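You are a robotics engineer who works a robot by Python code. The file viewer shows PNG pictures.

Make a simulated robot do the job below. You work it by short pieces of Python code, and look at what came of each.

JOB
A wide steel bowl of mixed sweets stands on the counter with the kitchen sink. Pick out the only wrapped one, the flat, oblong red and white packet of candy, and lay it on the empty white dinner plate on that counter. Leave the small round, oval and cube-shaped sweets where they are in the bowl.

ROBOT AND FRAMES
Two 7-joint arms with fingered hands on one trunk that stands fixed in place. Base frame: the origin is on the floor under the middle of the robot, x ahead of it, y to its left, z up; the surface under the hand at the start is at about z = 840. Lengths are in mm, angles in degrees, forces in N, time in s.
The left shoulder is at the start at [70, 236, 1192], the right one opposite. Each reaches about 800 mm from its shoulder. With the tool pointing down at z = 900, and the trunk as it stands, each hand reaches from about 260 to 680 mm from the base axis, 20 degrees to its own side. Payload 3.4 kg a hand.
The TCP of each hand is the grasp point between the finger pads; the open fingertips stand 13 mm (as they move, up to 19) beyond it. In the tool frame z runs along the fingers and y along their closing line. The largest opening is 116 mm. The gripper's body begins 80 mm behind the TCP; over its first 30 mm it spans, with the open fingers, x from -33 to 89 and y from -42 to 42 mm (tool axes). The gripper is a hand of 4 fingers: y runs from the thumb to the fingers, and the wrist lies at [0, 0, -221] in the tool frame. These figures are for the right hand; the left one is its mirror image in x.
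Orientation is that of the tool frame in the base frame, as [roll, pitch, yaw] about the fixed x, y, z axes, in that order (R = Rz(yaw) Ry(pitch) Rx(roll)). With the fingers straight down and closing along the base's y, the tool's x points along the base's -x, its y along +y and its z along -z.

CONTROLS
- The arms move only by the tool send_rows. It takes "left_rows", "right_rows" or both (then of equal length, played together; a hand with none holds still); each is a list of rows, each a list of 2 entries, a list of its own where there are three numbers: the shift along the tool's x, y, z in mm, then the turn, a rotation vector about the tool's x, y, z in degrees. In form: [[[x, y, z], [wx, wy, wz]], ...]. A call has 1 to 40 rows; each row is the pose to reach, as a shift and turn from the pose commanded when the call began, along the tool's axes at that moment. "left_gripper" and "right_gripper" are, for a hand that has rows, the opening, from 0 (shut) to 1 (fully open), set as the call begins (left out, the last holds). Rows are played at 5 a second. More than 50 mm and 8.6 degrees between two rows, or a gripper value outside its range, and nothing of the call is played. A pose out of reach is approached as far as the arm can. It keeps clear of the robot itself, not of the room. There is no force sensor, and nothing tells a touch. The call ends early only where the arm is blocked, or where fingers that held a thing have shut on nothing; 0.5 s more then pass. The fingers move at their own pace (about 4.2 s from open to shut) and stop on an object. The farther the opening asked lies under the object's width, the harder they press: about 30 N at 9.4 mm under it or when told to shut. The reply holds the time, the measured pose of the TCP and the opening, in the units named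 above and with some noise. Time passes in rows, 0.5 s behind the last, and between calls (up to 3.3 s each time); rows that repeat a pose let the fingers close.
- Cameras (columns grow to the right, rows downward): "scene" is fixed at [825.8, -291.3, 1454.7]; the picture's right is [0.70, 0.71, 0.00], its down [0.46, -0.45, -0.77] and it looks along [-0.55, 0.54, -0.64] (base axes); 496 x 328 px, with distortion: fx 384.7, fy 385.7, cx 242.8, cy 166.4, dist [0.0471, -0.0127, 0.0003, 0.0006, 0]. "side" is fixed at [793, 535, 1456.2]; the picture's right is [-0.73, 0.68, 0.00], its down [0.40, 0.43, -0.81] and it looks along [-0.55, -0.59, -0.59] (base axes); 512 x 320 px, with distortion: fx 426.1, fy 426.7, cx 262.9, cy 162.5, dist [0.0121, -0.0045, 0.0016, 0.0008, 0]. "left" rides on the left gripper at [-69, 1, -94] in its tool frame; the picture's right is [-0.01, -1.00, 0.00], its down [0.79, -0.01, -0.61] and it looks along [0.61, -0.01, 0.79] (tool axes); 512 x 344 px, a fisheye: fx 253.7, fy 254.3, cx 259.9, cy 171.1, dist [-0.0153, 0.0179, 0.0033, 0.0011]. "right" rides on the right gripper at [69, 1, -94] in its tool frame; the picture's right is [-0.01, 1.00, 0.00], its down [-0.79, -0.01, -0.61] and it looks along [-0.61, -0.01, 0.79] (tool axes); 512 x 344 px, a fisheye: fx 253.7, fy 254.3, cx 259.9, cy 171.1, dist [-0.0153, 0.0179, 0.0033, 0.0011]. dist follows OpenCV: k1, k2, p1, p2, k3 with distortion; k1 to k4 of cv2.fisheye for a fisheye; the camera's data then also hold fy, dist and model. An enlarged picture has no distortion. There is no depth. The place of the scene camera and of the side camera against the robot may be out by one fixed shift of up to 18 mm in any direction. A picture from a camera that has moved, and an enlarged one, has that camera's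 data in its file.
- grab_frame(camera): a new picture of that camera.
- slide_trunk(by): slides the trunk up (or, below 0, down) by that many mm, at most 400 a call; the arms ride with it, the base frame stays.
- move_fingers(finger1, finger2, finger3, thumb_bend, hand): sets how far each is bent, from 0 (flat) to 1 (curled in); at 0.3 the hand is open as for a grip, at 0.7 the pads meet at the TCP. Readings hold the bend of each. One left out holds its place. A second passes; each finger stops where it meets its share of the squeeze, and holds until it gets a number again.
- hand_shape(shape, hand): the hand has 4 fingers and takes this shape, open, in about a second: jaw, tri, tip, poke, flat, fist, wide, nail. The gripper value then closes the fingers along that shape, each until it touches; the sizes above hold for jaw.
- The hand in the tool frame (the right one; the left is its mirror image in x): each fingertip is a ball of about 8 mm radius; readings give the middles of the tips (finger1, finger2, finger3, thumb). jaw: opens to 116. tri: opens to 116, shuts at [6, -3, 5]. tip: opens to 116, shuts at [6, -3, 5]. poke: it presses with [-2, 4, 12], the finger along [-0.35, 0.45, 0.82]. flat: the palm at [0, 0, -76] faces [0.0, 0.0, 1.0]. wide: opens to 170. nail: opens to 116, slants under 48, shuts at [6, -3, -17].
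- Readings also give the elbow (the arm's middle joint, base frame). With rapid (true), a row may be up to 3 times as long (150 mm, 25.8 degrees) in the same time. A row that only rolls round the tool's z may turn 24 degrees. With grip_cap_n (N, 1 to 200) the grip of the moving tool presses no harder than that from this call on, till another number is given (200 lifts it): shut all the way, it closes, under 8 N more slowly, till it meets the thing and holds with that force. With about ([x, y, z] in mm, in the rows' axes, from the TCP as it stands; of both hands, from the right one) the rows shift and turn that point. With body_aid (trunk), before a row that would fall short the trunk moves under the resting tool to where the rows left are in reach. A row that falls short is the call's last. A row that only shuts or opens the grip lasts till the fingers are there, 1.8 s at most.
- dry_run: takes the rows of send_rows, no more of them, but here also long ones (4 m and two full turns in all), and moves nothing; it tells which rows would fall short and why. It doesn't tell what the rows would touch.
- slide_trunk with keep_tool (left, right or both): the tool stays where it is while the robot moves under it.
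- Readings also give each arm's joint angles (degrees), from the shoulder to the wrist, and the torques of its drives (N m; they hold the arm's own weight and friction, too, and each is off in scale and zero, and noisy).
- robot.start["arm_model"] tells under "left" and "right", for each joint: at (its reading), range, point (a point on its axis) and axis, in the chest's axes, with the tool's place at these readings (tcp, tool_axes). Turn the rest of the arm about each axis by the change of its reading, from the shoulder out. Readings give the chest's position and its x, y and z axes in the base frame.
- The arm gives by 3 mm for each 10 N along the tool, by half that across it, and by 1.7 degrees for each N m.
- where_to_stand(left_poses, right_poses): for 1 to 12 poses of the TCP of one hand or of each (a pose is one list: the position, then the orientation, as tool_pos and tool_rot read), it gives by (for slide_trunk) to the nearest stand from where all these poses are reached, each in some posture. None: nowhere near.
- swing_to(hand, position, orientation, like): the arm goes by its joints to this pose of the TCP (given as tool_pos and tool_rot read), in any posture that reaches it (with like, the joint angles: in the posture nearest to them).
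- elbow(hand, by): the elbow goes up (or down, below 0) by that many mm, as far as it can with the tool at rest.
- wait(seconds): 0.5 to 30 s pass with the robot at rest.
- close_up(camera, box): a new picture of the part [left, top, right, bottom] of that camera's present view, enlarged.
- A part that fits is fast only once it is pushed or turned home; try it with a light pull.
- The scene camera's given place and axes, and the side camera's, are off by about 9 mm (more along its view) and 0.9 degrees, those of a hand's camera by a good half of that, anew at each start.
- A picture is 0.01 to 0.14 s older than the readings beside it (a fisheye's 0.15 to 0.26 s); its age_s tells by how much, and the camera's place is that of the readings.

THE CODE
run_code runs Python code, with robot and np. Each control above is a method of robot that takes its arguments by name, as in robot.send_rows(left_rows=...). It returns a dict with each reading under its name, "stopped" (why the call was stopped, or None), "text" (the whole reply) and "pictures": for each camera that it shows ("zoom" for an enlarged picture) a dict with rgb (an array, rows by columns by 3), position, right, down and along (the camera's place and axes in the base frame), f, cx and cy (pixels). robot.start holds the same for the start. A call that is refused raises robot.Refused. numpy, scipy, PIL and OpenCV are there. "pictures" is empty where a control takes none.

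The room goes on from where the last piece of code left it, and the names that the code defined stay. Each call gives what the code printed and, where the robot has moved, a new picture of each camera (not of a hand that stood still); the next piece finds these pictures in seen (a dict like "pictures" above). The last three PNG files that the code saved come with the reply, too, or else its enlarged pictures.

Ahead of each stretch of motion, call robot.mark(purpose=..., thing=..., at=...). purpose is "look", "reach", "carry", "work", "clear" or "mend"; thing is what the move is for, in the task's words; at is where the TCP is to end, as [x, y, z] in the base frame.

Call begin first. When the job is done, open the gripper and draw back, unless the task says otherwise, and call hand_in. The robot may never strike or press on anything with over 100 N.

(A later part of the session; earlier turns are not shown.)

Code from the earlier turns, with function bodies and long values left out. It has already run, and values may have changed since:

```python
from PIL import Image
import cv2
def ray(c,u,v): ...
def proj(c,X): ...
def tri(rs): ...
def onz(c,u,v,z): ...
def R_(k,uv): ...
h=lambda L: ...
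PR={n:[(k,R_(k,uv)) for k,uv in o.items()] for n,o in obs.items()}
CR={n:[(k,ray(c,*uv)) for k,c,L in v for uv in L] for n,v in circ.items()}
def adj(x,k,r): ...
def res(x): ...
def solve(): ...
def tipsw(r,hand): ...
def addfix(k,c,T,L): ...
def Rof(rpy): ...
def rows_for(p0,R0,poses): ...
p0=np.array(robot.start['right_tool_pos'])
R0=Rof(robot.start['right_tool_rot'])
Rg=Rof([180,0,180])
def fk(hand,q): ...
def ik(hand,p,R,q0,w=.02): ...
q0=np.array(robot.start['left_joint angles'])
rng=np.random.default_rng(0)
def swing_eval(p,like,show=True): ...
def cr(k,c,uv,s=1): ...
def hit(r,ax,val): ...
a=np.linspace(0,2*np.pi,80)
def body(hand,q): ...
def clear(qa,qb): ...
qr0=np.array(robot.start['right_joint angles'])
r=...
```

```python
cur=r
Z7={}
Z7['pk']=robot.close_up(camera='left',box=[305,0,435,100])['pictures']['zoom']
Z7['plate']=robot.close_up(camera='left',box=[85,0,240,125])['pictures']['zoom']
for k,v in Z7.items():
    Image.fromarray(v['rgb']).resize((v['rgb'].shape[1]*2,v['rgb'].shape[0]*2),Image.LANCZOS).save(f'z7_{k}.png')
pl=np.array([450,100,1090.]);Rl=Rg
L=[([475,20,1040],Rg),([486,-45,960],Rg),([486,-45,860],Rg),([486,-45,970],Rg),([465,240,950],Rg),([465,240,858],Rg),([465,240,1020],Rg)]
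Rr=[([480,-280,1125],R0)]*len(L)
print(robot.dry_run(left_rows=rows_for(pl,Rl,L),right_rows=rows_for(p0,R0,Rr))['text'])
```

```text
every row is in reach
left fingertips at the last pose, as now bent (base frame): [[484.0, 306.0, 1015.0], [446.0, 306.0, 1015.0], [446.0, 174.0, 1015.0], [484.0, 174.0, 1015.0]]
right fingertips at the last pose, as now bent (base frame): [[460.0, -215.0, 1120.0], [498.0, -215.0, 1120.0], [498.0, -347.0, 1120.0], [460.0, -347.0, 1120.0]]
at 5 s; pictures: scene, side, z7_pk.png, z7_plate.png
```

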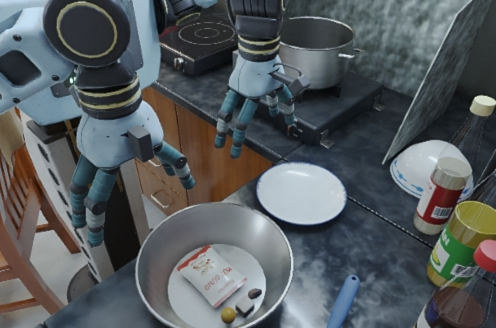

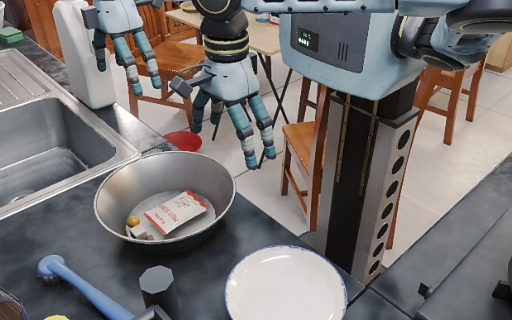

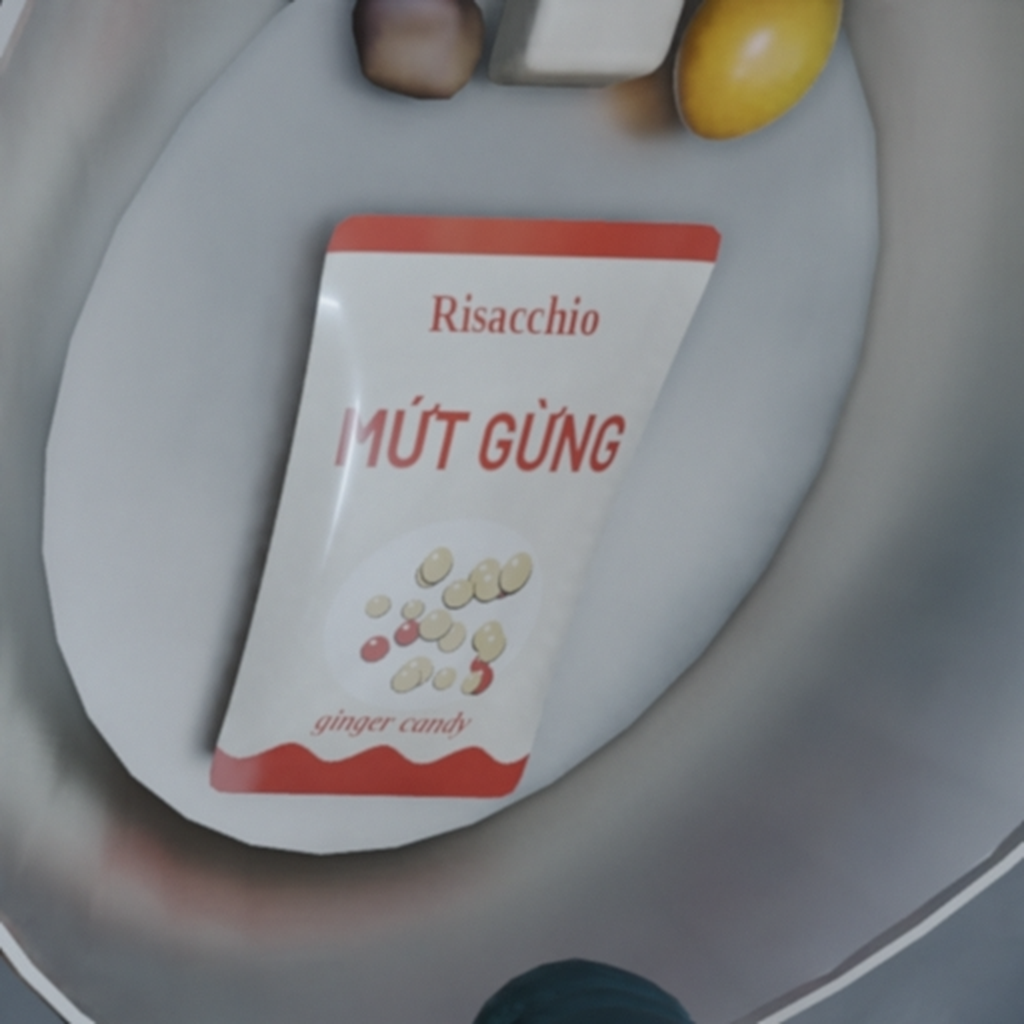

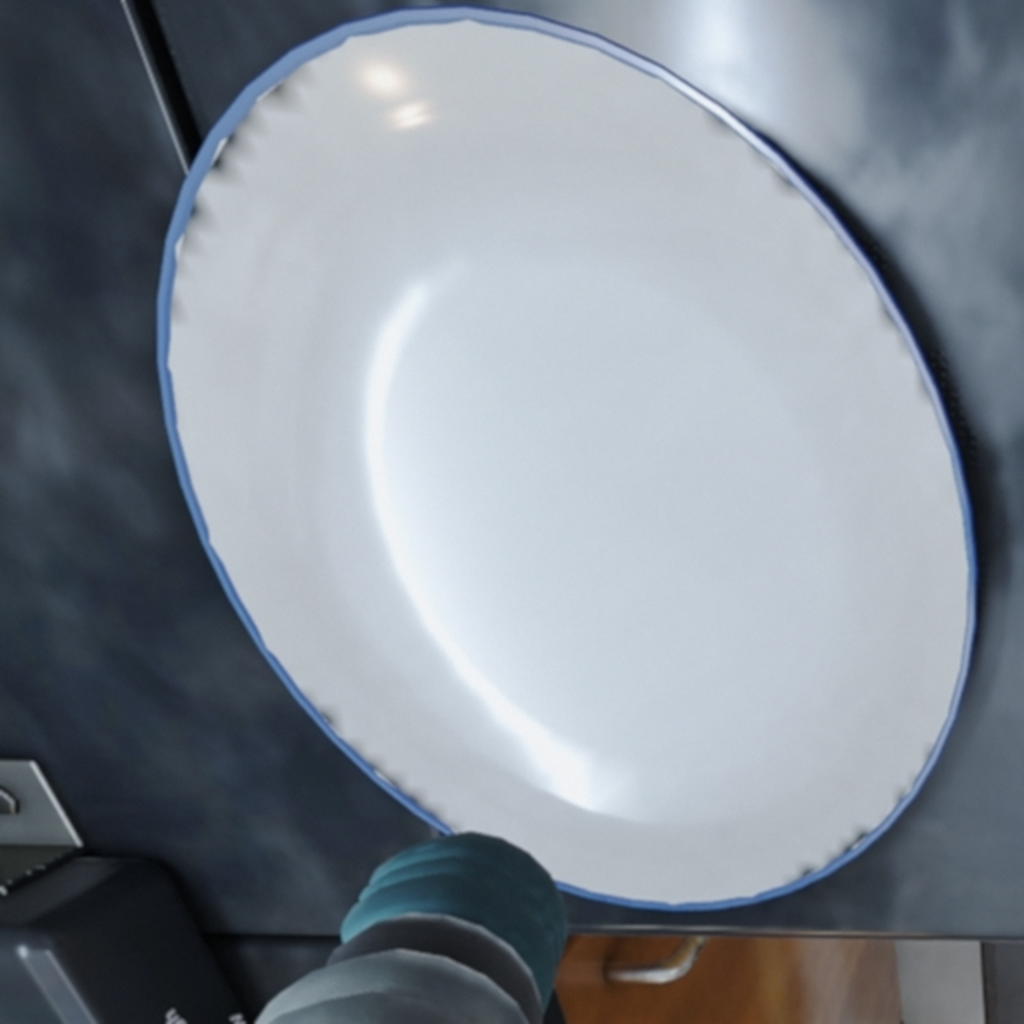

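```python
def bez(Pts,n,ease=True):
    Pts=np.array(Pts,float)
    def ev(t):
        Q=Pts.copy()
        while len(Q)>1: Q=Q[:-1]*(1-t)+Q[1:]*t
        return Q[0]
    D=np.array([ev(t) for t in np.linspace(0,1,300)]);S=np.r_[0,np.cumsum(np.linalg.norm(np.diff(D,axis=0),axis=1))]
    u=np.arange(1,n+1)/n
    if ease: u=.25*u+.75*(3*u**2-2*u**3)
    return np.stack([np.interp(u*S[-1],S,D[:,i]) for i in range(3)],1)
tgt=np.array([486,-45,935.])
LP=bez([pl,[475,0,1060],[486,-45,1020],tgt],11)
RP=list(bez([p0,[483,-275,1125]],7));RP+=[RP[-1]]*4
print(LP)
robot.mark(purpose='reach',thing='red and white packet of candy',at=[486,-45,866])
r=robot.send_rows(left_rows=rows_for(pl,Rg,[(p,Rg) for p in LP]),right_rows=rows_for(p0,R0,[(p,R0) for p in RP]),left_gripper=100/116)
print(r['text']);pl=tgt
Z8=robot.close_up(camera='left',box=[110,0,420,230])['pictures']['zoom']
Image.fromarray(Z8['rgb']).resize((1024,1024),Image.LANCZOS).save('z8.png')
```

```text
[[ 452.2   91.2 1087.3]
 [ 456.    75.8 1082.2]
 [ 461.1   55.6 1074.5]
 [ 466.8   32.5 1063.7]
 [ 472.8    8.6 1049.1]
 [ 478.1  -13.  1030. ]
 [ 482.1  -29.3 1006.9]
 [ 484.5  -39.   982.8]
 [ 485.6  -43.4  961. ]
 [ 486.   -44.8  944.5]
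 [ 486.   -45.   935. ]]
clock: 8.3
left_tool_pos: [485.8, -46.0, 934.8]
left_tool_rot: [180.0, -0.3, -179.8]
left_width: 100.3
left_shape: jaw
left_bend: [0.36, 0.36, 0.36, 0.35]
left_fingertips: [[-19.3, 58.0, 5.0], [19.7, 58.5, 4.9], [18.1, -57.6, 5.1], [-19.4, -57.6, 5.5]]
left_joint angles: [104.9, -0.7, -117.0, 72.2, -66.1, 70.1, -24.7]
left_joint torques: [17.12, 0.8, 6.54, -2.76, 0.08, -0.01, -0.04]
left_elbow: [337.1, 206.7, 1248.7]
right_tool_pos: [481.7, -276.6, 1125.8]
right_tool_rot: [-180.0, -0.1, 180.0]
right_width: 115.9
right_shape: jaw
right_bend: [0.3, 0.3, 0.3, 0.3]
right_fingertips: [[19.0, 65.6, 4.9], [-19.0, 65.9, 5.2], [-18.7, -65.9, 5.2], [19.4, -66.3, 5.1]]
right_joint angles: [107.0, 54.4, -84.9, 93.3, -78.6, 108.2, 131.2]
right_joint torques: [11.67, -1.65, 7.54, -1.39, -0.08, 0.05, -0.14]
right_elbow: [244.2, -442.2, 1248.6]
left joints allow a turn about the tool's z of: [150.0, -210.0]
right joints allow a turn about the tool's z of: [40.0, -300.0]
trunk travel left (down, up): [-699.0, 241.0]
chest position: [3.9, -1.2, 1192.5]
chest axes: [[1.0, 0.0, -0.0031], [0.0, 1.0, 0.0012], [0.0031, -0.0012, 1.0]]
at 8 s; pictures: scene, right, left, side, z8.png
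```

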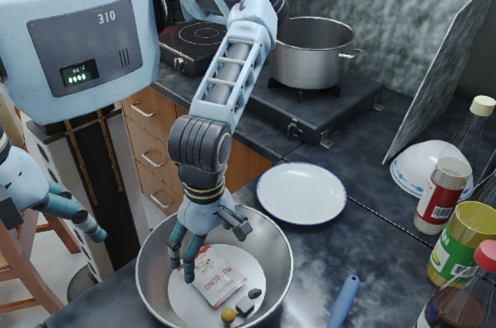

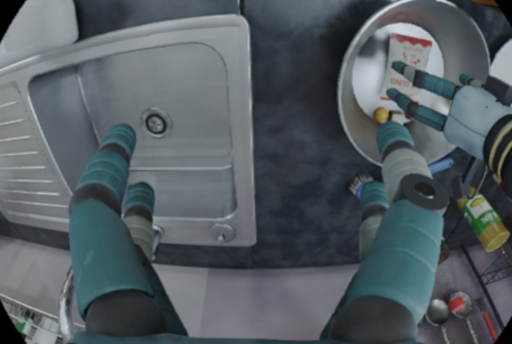

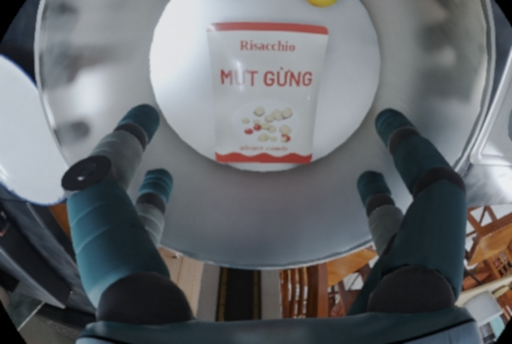

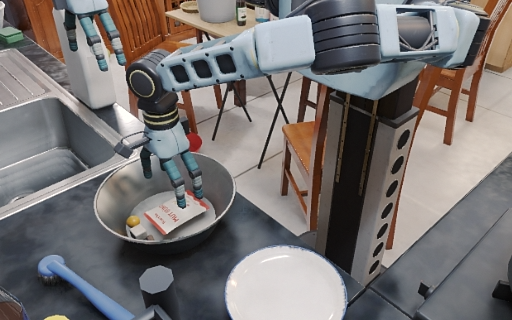

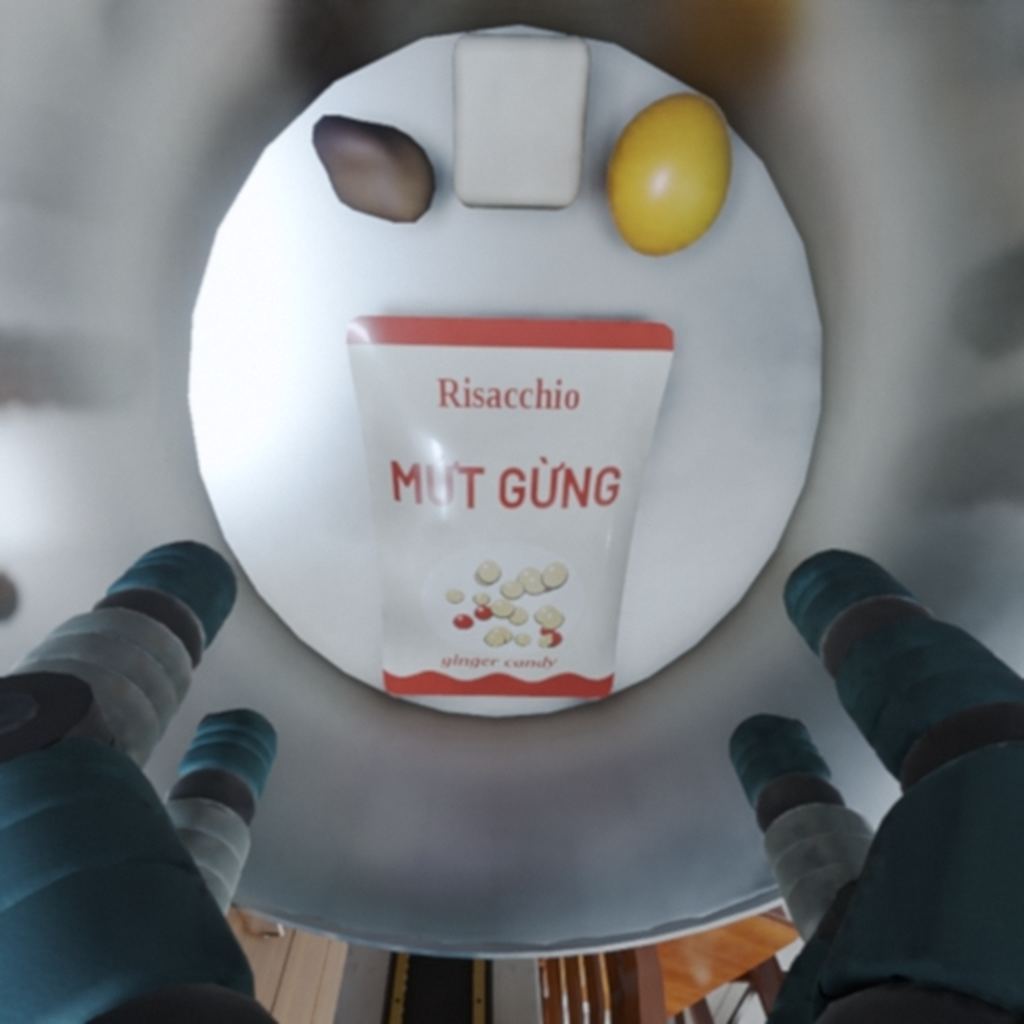

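```python
add={'A':[(Z7['pk'],(516,798)),(Z8,(611,698))],'B':[(Z7['pk'],(206,792)),(Z8,(385,694))],
'C':[(Z7['pk'],(336,214)),(Z8,(343,314))],'D':[(Z7['pk'],(731,226)),(Z8,(679,322))],
'red1':[(Z7['pk'],(374,649)),(Z8,(463,621))]}
for n,L in add.items():
    for c,uv in L: PR[n].append(('left',ray(c,*h([uv])[0])))
CR['floor']+=[('left',ray(Z8,*uv)) for uv in h([(520,25),(335,80),(222,220),(189,390),(215,545),(310,660),(495,717),(690,650),(803,495),(823,340),(765,165),(620,47)])]
CR['floor']+=[('left',ray(Z7['pk'],*uv)) for uv in h([(42,540),(70,340),(190,110),(90,720),(320,855),(630,728),(820,470),(881,240)])]
CR['plate']+=[('left',ray(Z7['plate'],*uv)) for uv in h([(460,6),(250,85),(157,340),(200,540),(370,780),(690,911),(900,820),(977,570),(910,325),(750,125)])]
T=tipsw(r,'left');print(T,proj(Z8,T)*2)
xs=solve()
im=cv2.resize(Z8['rgb'],None,fx=2,fy=2,interpolation=cv2.INTER_CUBIC)
sph=rng.normal(size=(600,3));sph/=np.linalg.norm(sph,axis=1)[:,None]
for t in T:
    cv2.polylines(im,[cv2.convexHull((proj(Z8,t+8*sph)*2).astype(np.int32))],True,(255,0,0),1)
Image.fromarray(im).save('z8o.png')
for n in add: print(n,'left only',tri([q for k,q in PR[n] if k=='left']))
for uv in((376,540),(633,540),(368,480),(644,480),(381,600),(622,600)): print(uv,hit(cr('left',Z8,uv,2),2,860))
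```

```text
[[ 504.9   12.1  929.7]
 [ 465.9   12.4  930. ]
 [ 467.9 -103.7  929.8]
 [ 505.4 -103.5  929.2]] [[173.6 597.3]
 [226.1 758.3]
 [749.9 755.8]
 [804.9 600.4]]
cost 119.34708532978057 306
[[-2.6  4.1 -2.5 -0.5  0.1 -0.1]
 [-2.5  6.1 -0.7 -0.3  0.2  0.2]
 [-8.4 -0.6 10.1 -0.3 -0.4  0.1]
 [-0.7 -2.6 -4.7  0.5 -0.1 -0.3]]
A [430.1 -84.6 860.4]
B [430.6  -5.9 860.6]
C [539.6  -5.5 860.6]
D [539.4 -84.5 859.9]
ball [564.8 -77.  861. ]
red1 [464.9 -33.4 870.7]
cubetop [571.5 -45.2 865.6]
rim [499.8 -44.5 921.2 132.4]
floor [499.9 -45.2 848.1  88.8]
plate [463.5 239.6 862.8  99.9]
A left only (array([431.7, -89.6, 857.7]), [0.6, 1.0, 0.4])
B left only (array([433.1,  -9.8, 858.4]), [0.8, 0.8, 0.4])
C left only (array([543. , -10.5, 857.3]), [1.0, 1.2, 0.9])
D left only (array([542.2, -92.3, 853.8]), [1.2, 1.3, 0.8])
red1 left only (array([467.2, -38.2, 867.6]), [0.7, 0.9, 0.5])
(376, 540) [486.   -7.8 860. ]
(633, 540) [487.  -82.6 860. ]
(368, 480) [502.9  -7.3 860. ]
(644, 480) [504.  -82.8 860. ]
(381, 600) [466.8  -7.4 860. ]
(622, 600) [467.8 -82.3 860. ]
at 8 s; pictures: z8o.png
```

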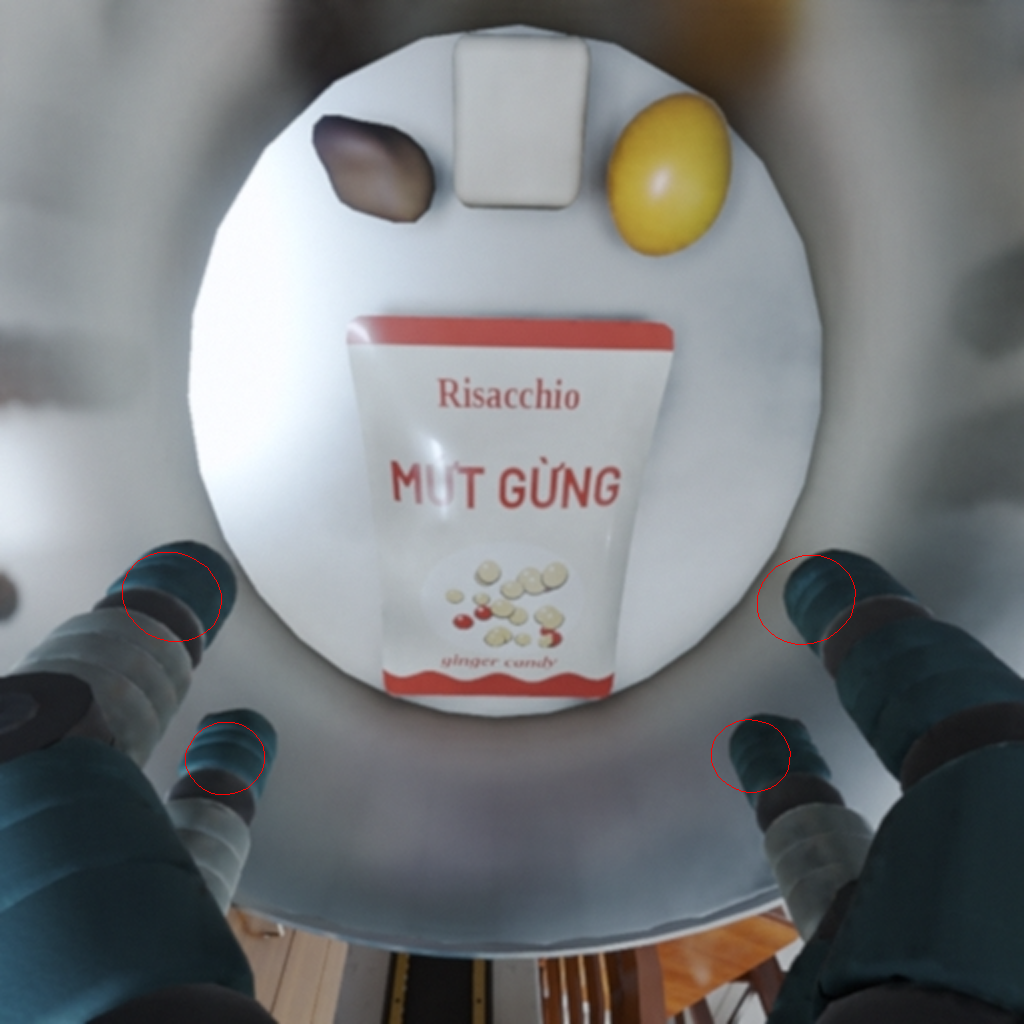

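```python
tgt=np.array([485.5,-44.3,863.])
robot.mark(purpose='reach',thing='red and white packet of candy',at=tgt.tolist())
r=robot.send_rows(left_rows=rows_for(pl,Rg,[(p,Rg) for p in bez([pl,tgt],7)]),left_gripper=94/116)
pl=tgt
print(r['stopped'],r['left_tool_pos'],r['left_tool_rot'],r['left_width'],r['left_joint torques'],r['left_fingertips'])
if r['stopped'] is None and abs(r['left_tool_pos'][2]-863)<2.5:
    r=robot.send_rows(left_rows=[[[0,0,0],[0,0,0]]],left_gripper=0.45,grip_cap_n=10)
    print(r['text'])
Z9=robot.close_up(camera='left',box=[110,30,420,260])['pictures']['zoom']
robot.close_up(camera='side',box=[120,170,225,245]);robot.close_up(camera='scene',box=[165,235,275,328]);
```

```text
None [486.2, -43.4, 861.8] [179.9, -0.3, -179.8] 93.7 [16.81, 0.03, 6.45, -2.51, 0.07, -0.01, -0.06] [[-18.9, 55.8, 5.0], [18.6, 55.6, 5.5], [19.0, -55.3, 4.8], [-18.1, -55.2, 4.0]]
clock: 11.3
left_tool_pos: [486.6, -43.7, 862.1]
left_tool_rot: [179.9, -0.3, -179.8]
left_width: 69.9
left_shape: jaw
left_bend: [0.45, 0.45, 0.46, 0.47]
left_fingertips: [[-18.9, 44.0, 5.6], [18.7, 43.8, 5.1], [19.1, -43.5, 5.7], [-19.0, -41.8, 4.2]]
left_joint angles: [96.8, -3.2, -121.1, 68.3, -70.4, 64.1, -24.8]
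left_joint torques: [16.85, -0.05, 6.31, -2.52, 0.11, 0.03, -0.04]
left_elbow: [342.0, 194.4, 1208.3]
right_tool_pos: [481.8, -276.7, 1125.8]
right_tool_rot: [-180.0, -0.1, 180.0]
right_width: 115.9
right_shape: jaw
right_bend: [0.3, 0.3, 0.3, 0.3]
right_fingertips: [[19.0, 65.6, 4.9], [-19.0, 65.9, 5.2], [-18.7, -65.9, 5.2], [19.4, -66.3, 5.1]]
right_joint angles: [107.0, 54.4, -84.9, 93.3, -78.6, 108.2, 131.2]
right_joint torques: [11.4, -1.11, 7.09, -0.73, -0.11, -0.03, -0.11]
right_elbow: [244.2, -442.2, 1248.6]
left joints allow a turn about the tool's z of: [140.0, -210.0]
trunk travel left (down, up): [-699.0, 241.0]
chest position: [4.0, -1.3, 1192.5]
chest axes: [[1.0, 0.0, -0.0032], [0.0, 1.0, 0.0013], [0.0032, -0.0013, 1.0]]
at 11 s; pictures: scene, left, side, 038_zoom.png, 039_zoom.png, 040_zoom.png
```

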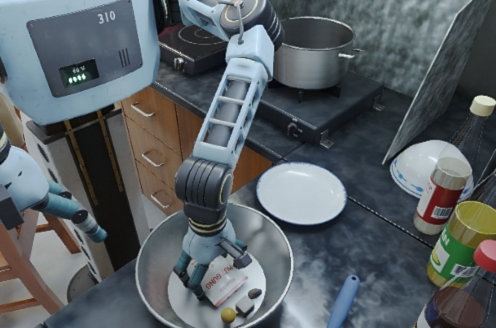

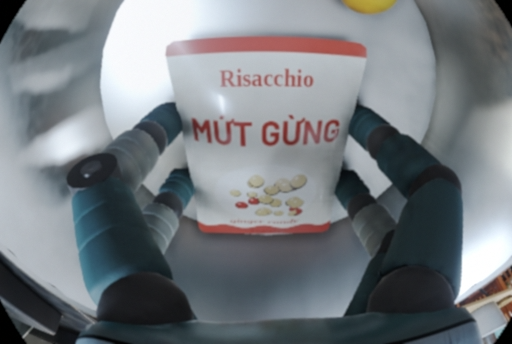

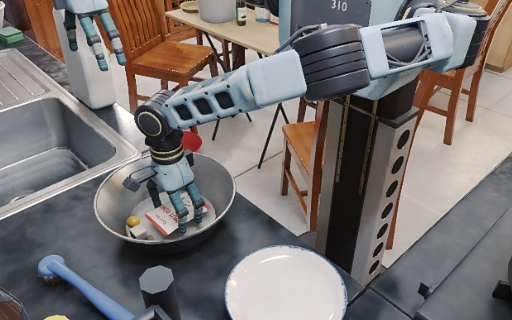

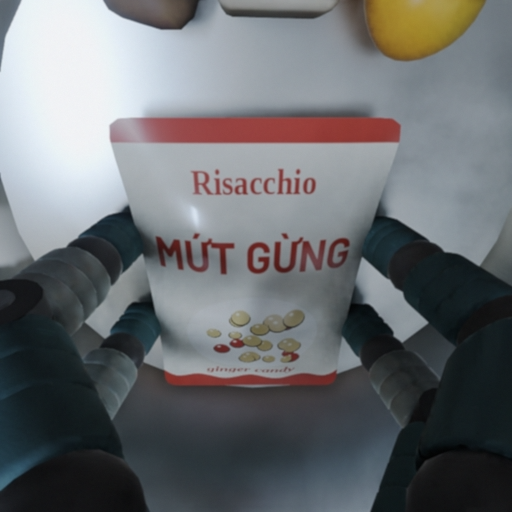

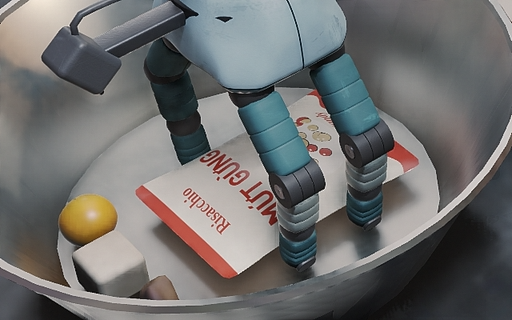

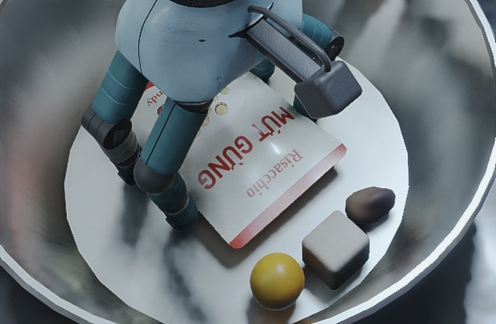

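```python
tgt=np.array([464,240,890.])
LP=bez([pl,[486,-44,985],[486,-44,1020],[470,170,1010],[464,240,1000],tgt],22)
print(LP)
ring=np.c_[500+132*np.cos(a),-45+132*np.sin(a),np.full(80,923)]
print('rim clearance',min(np.linalg.norm(np.maximum(np.abs(ring-p)-[56,54,15],0),axis=1).min() for p in LP))
robot.mark(purpose='carry',thing='red and white packet of candy',at=[464,240,863])
r=robot.send_rows(left_rows=rows_for(pl,Rg,[(p,Rg) for p in LP]));pl=tgt
print(r['text'])
Z10=robot.close_up(camera='left',box=[110,30,420,260])['pictures']['zoom']
Z10s=robot.close_up(camera='side',box=[210,215,360,320])['pictures']['zoom'];Z10c=robot.close_up(camera='scene',box=[240,145,370,235])['pictures']['zoom']
```

```text
[[485.5 -44.3 870. ]
 [485.6 -44.2 880.7]
 [485.6 -43.9 894.8]
 [485.6 -42.7 911.8]
 [485.4 -39.6 931.2]
 [484.9 -32.2 951.7]
 [483.9 -17.9 970.5]
 [482.4   3.  984.3]
 [480.5  27.8 993. ]
 [478.5  54.4 997.7]
 [476.4  81.7 999.4]
 [474.3 109.1 998.6]
 [472.3 135.9 995.4]
 [470.3 161.6 989.8]
 [468.4 185.3 981.3]
 [466.8 205.8 969.5]
 [465.5 221.6 954.5]
 [464.7 231.7 937.8]
 [464.3 236.9 921.6]
 [464.1 239.2 907.7]
 [464.  239.9 897. ]
 [464.  240.  890. ]]
rim clearance 37.107124240558704
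clock: 16.9
left_tool_pos: [463.2, 240.3, 890.2]
left_tool_rot: [180.0, -0.3, -179.8]
left_width: 69.9
left_shape: jaw
left_bend: [0.45, 0.45, 0.46, 0.47]
left_fingertips: [[-18.9, 44.0, 5.6], [18.7, 43.8, 5.1], [19.5, -42.1, 5.5], [-19.0, -41.8, 4.2]]
left_joint angles: [106.3, 50.9, -124.4, 104.4, -84.9, 66.8, -40.5]
left_joint torques: [14.17, -1.37, 8.07, -0.86, 0.1, -0.02, -0.03]
left_elbow: [257.3, 433.8, 1232.6]
right_tool_pos: [481.8, -275.7, 1125.3]
right_tool_rot: [-180.0, -0.1, 180.0]
right_width: 115.9
right_shape: jaw
right_bend: [0.3, 0.3, 0.3, 0.3]
right_fingertips: [[19.0, 65.6, 4.9], [-19.0, 65.9, 5.2], [-18.7, -65.9, 5.2], [19.4, -66.3, 5.1]]
right_joint angles: [106.9, 54.4, -84.9, 93.2, -78.7, 108.1, 131.1]
right_joint torques: [11.72, -1.42, 7.19, -1.57, -0.14, -0.07, -0.19]
right_elbow: [244.2, -442.2, 1248.6]
left joints allow a turn about the tool's z of: [130.0, -210.0]
trunk travel left (down, up): [-699.0, 241.0]
chest position: [2.9, 0.1, 1192.4]
chest axes: [[1.0, 0.0, -0.003], [0.0, 1.0, 0.0], [0.003, 0.0, 1.0]]
at 17 s; pictures: scene, left, side, 043_zoom.png, 044_zoom.png, 045_zoom.png
```

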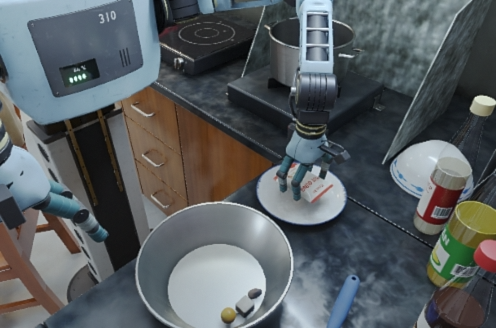

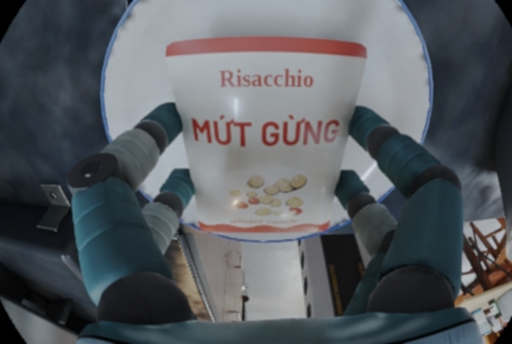

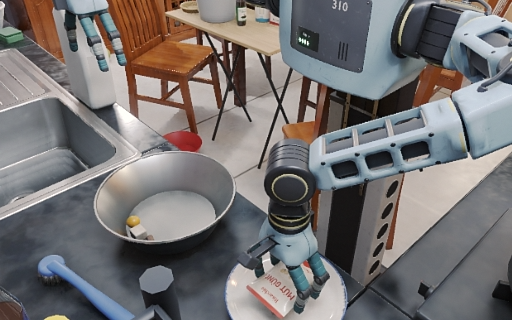

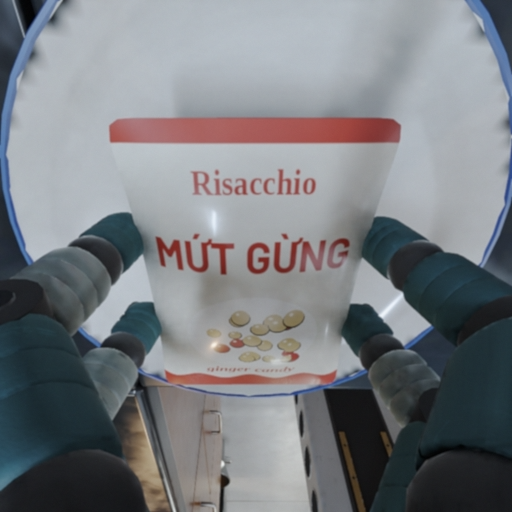

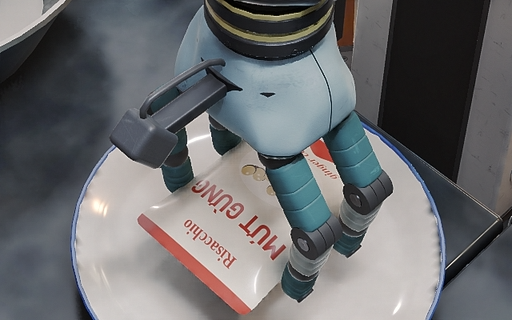

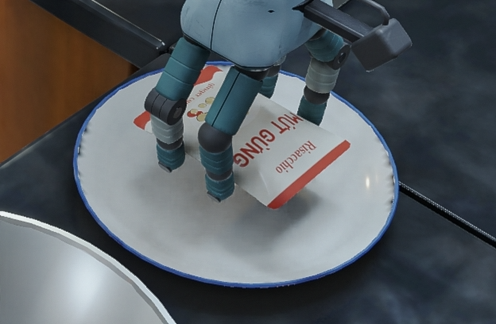

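```python
tgt=np.array([464.5,240,862.])
robot.mark(purpose='carry',thing='red and white packet of candy',at=tgt.tolist())
r=robot.send_rows(left_rows=rows_for(pl,Rg,[(pl+(tgt-pl)*s,Rg) for s in(.25,.55,.78,.92,1)]));pl=tgt
print(r['stopped'],r['left_tool_pos'],r['left_tool_rot'],r['left_width'],r['left_joint torques'],r['left_fingertips'])
Z11=robot.close_up(camera='left',box=[110,30,420,260])['pictures']['zoom']
Z11s=robot.close_up(camera='side',box=[230,255,335,320])['pictures']['zoom'];Z11c=robot.close_up(camera='scene',box=[260,165,345,222])['pictures']['zoom']
```

```text
None [463.3, 239.5, 862.7] [180.0, -0.3, -179.9] 69.9 [14.43, -0.63, 7.63, -0.13, -0.01, -0.08, -0.02] [[-18.9, 44.0, 5.6], [18.7, 43.8, 5.1], [19.5, -42.1, 5.5], [-19.0, -41.8, 4.2]]
at 18 s; pictures: scene, left, side, 048_zoom.png, 049_zoom.png, 050_zoom.png
```

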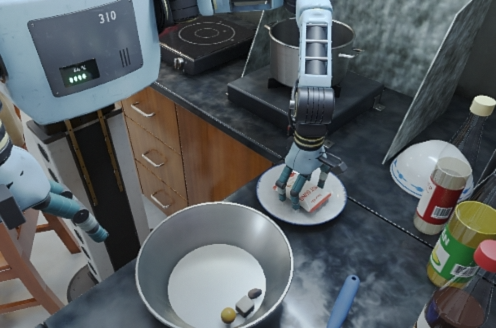

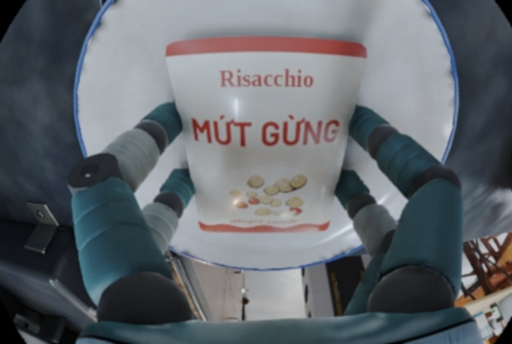

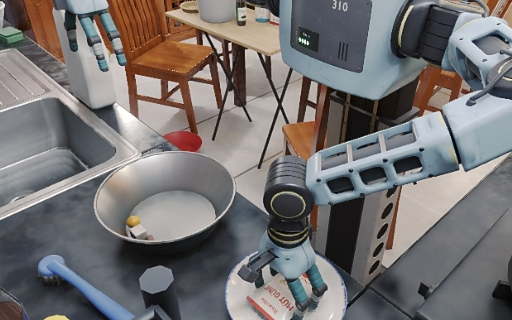

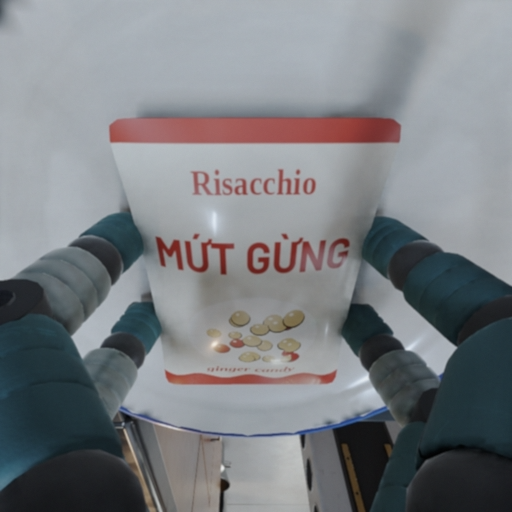

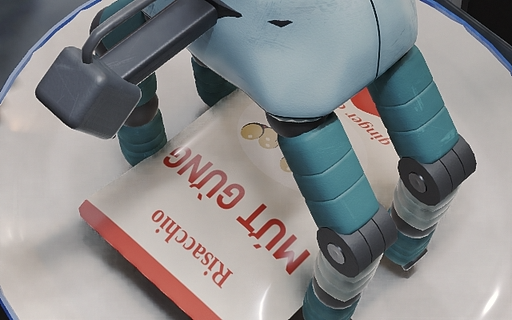

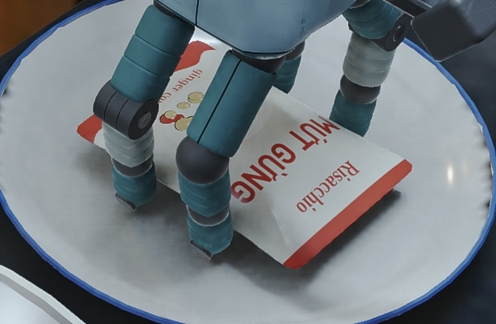

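```python
tgt=np.array([455,240,1020.])
robot.mark(purpose='clear',thing='red and white packet of candy',at=tgt.tolist())
r=robot.send_rows(left_rows=[[[0,0,0],[0,0,0]]],left_gripper=92/116)
print(r['stopped'],r['left_tool_pos'],r['left_width'])
if r['left_width']>85:
    r=robot.send_rows(left_rows=rows_for(pl,Rg,[(p,Rg) for p in bez([pl,[464.5,240,950],tgt],8)]),left_gripper=1);pl=tgt
    print(r['stopped'],r['left_tool_pos'],r['left_width'])
F1=robot.close_up(camera='scene',box=[240,150,370,235])['pictures']['zoom']
F2=robot.close_up(camera='scene',box=[130,195,310,328])['pictures']['zoom']
F3=robot.close_up(camera='left',box=[160,0,370,160])['pictures']['zoom']
```

```text
None [463.0, 239.4, 862.5] 93.3
None [455.6, 239.4, 1018.9] 115.9
at 21 s; pictures: scene, left, side, 054_zoom.png, 055_zoom.png, 056_zoom.png
```

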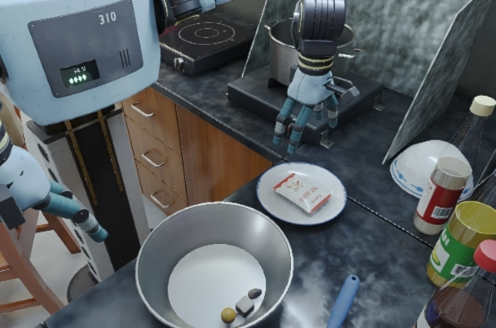

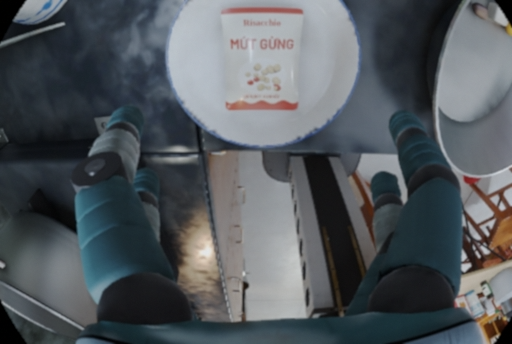

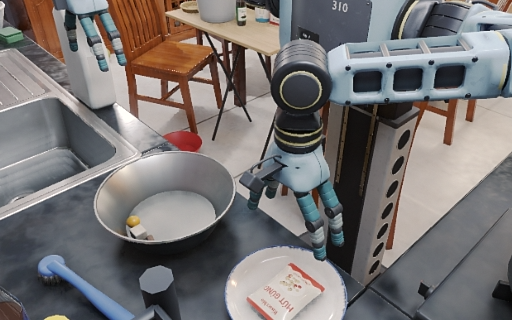

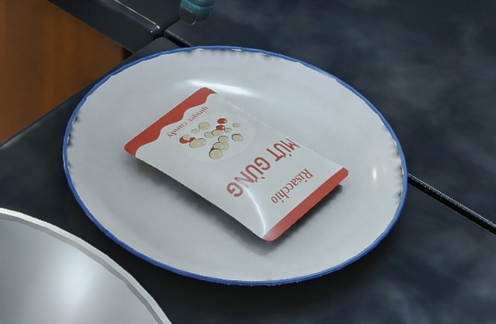

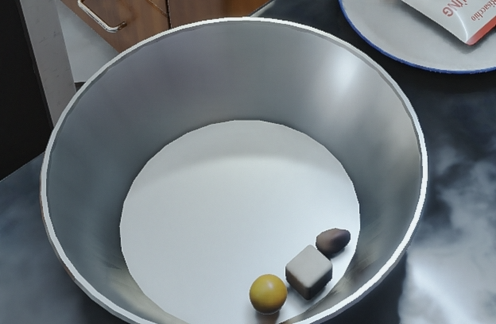

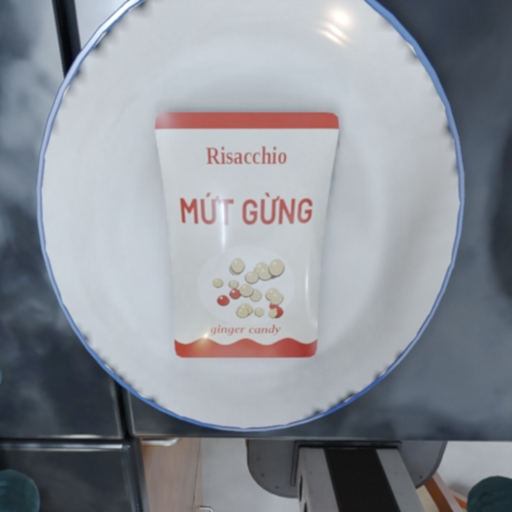

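Request:
hand_in()

```text
Handed in.
```

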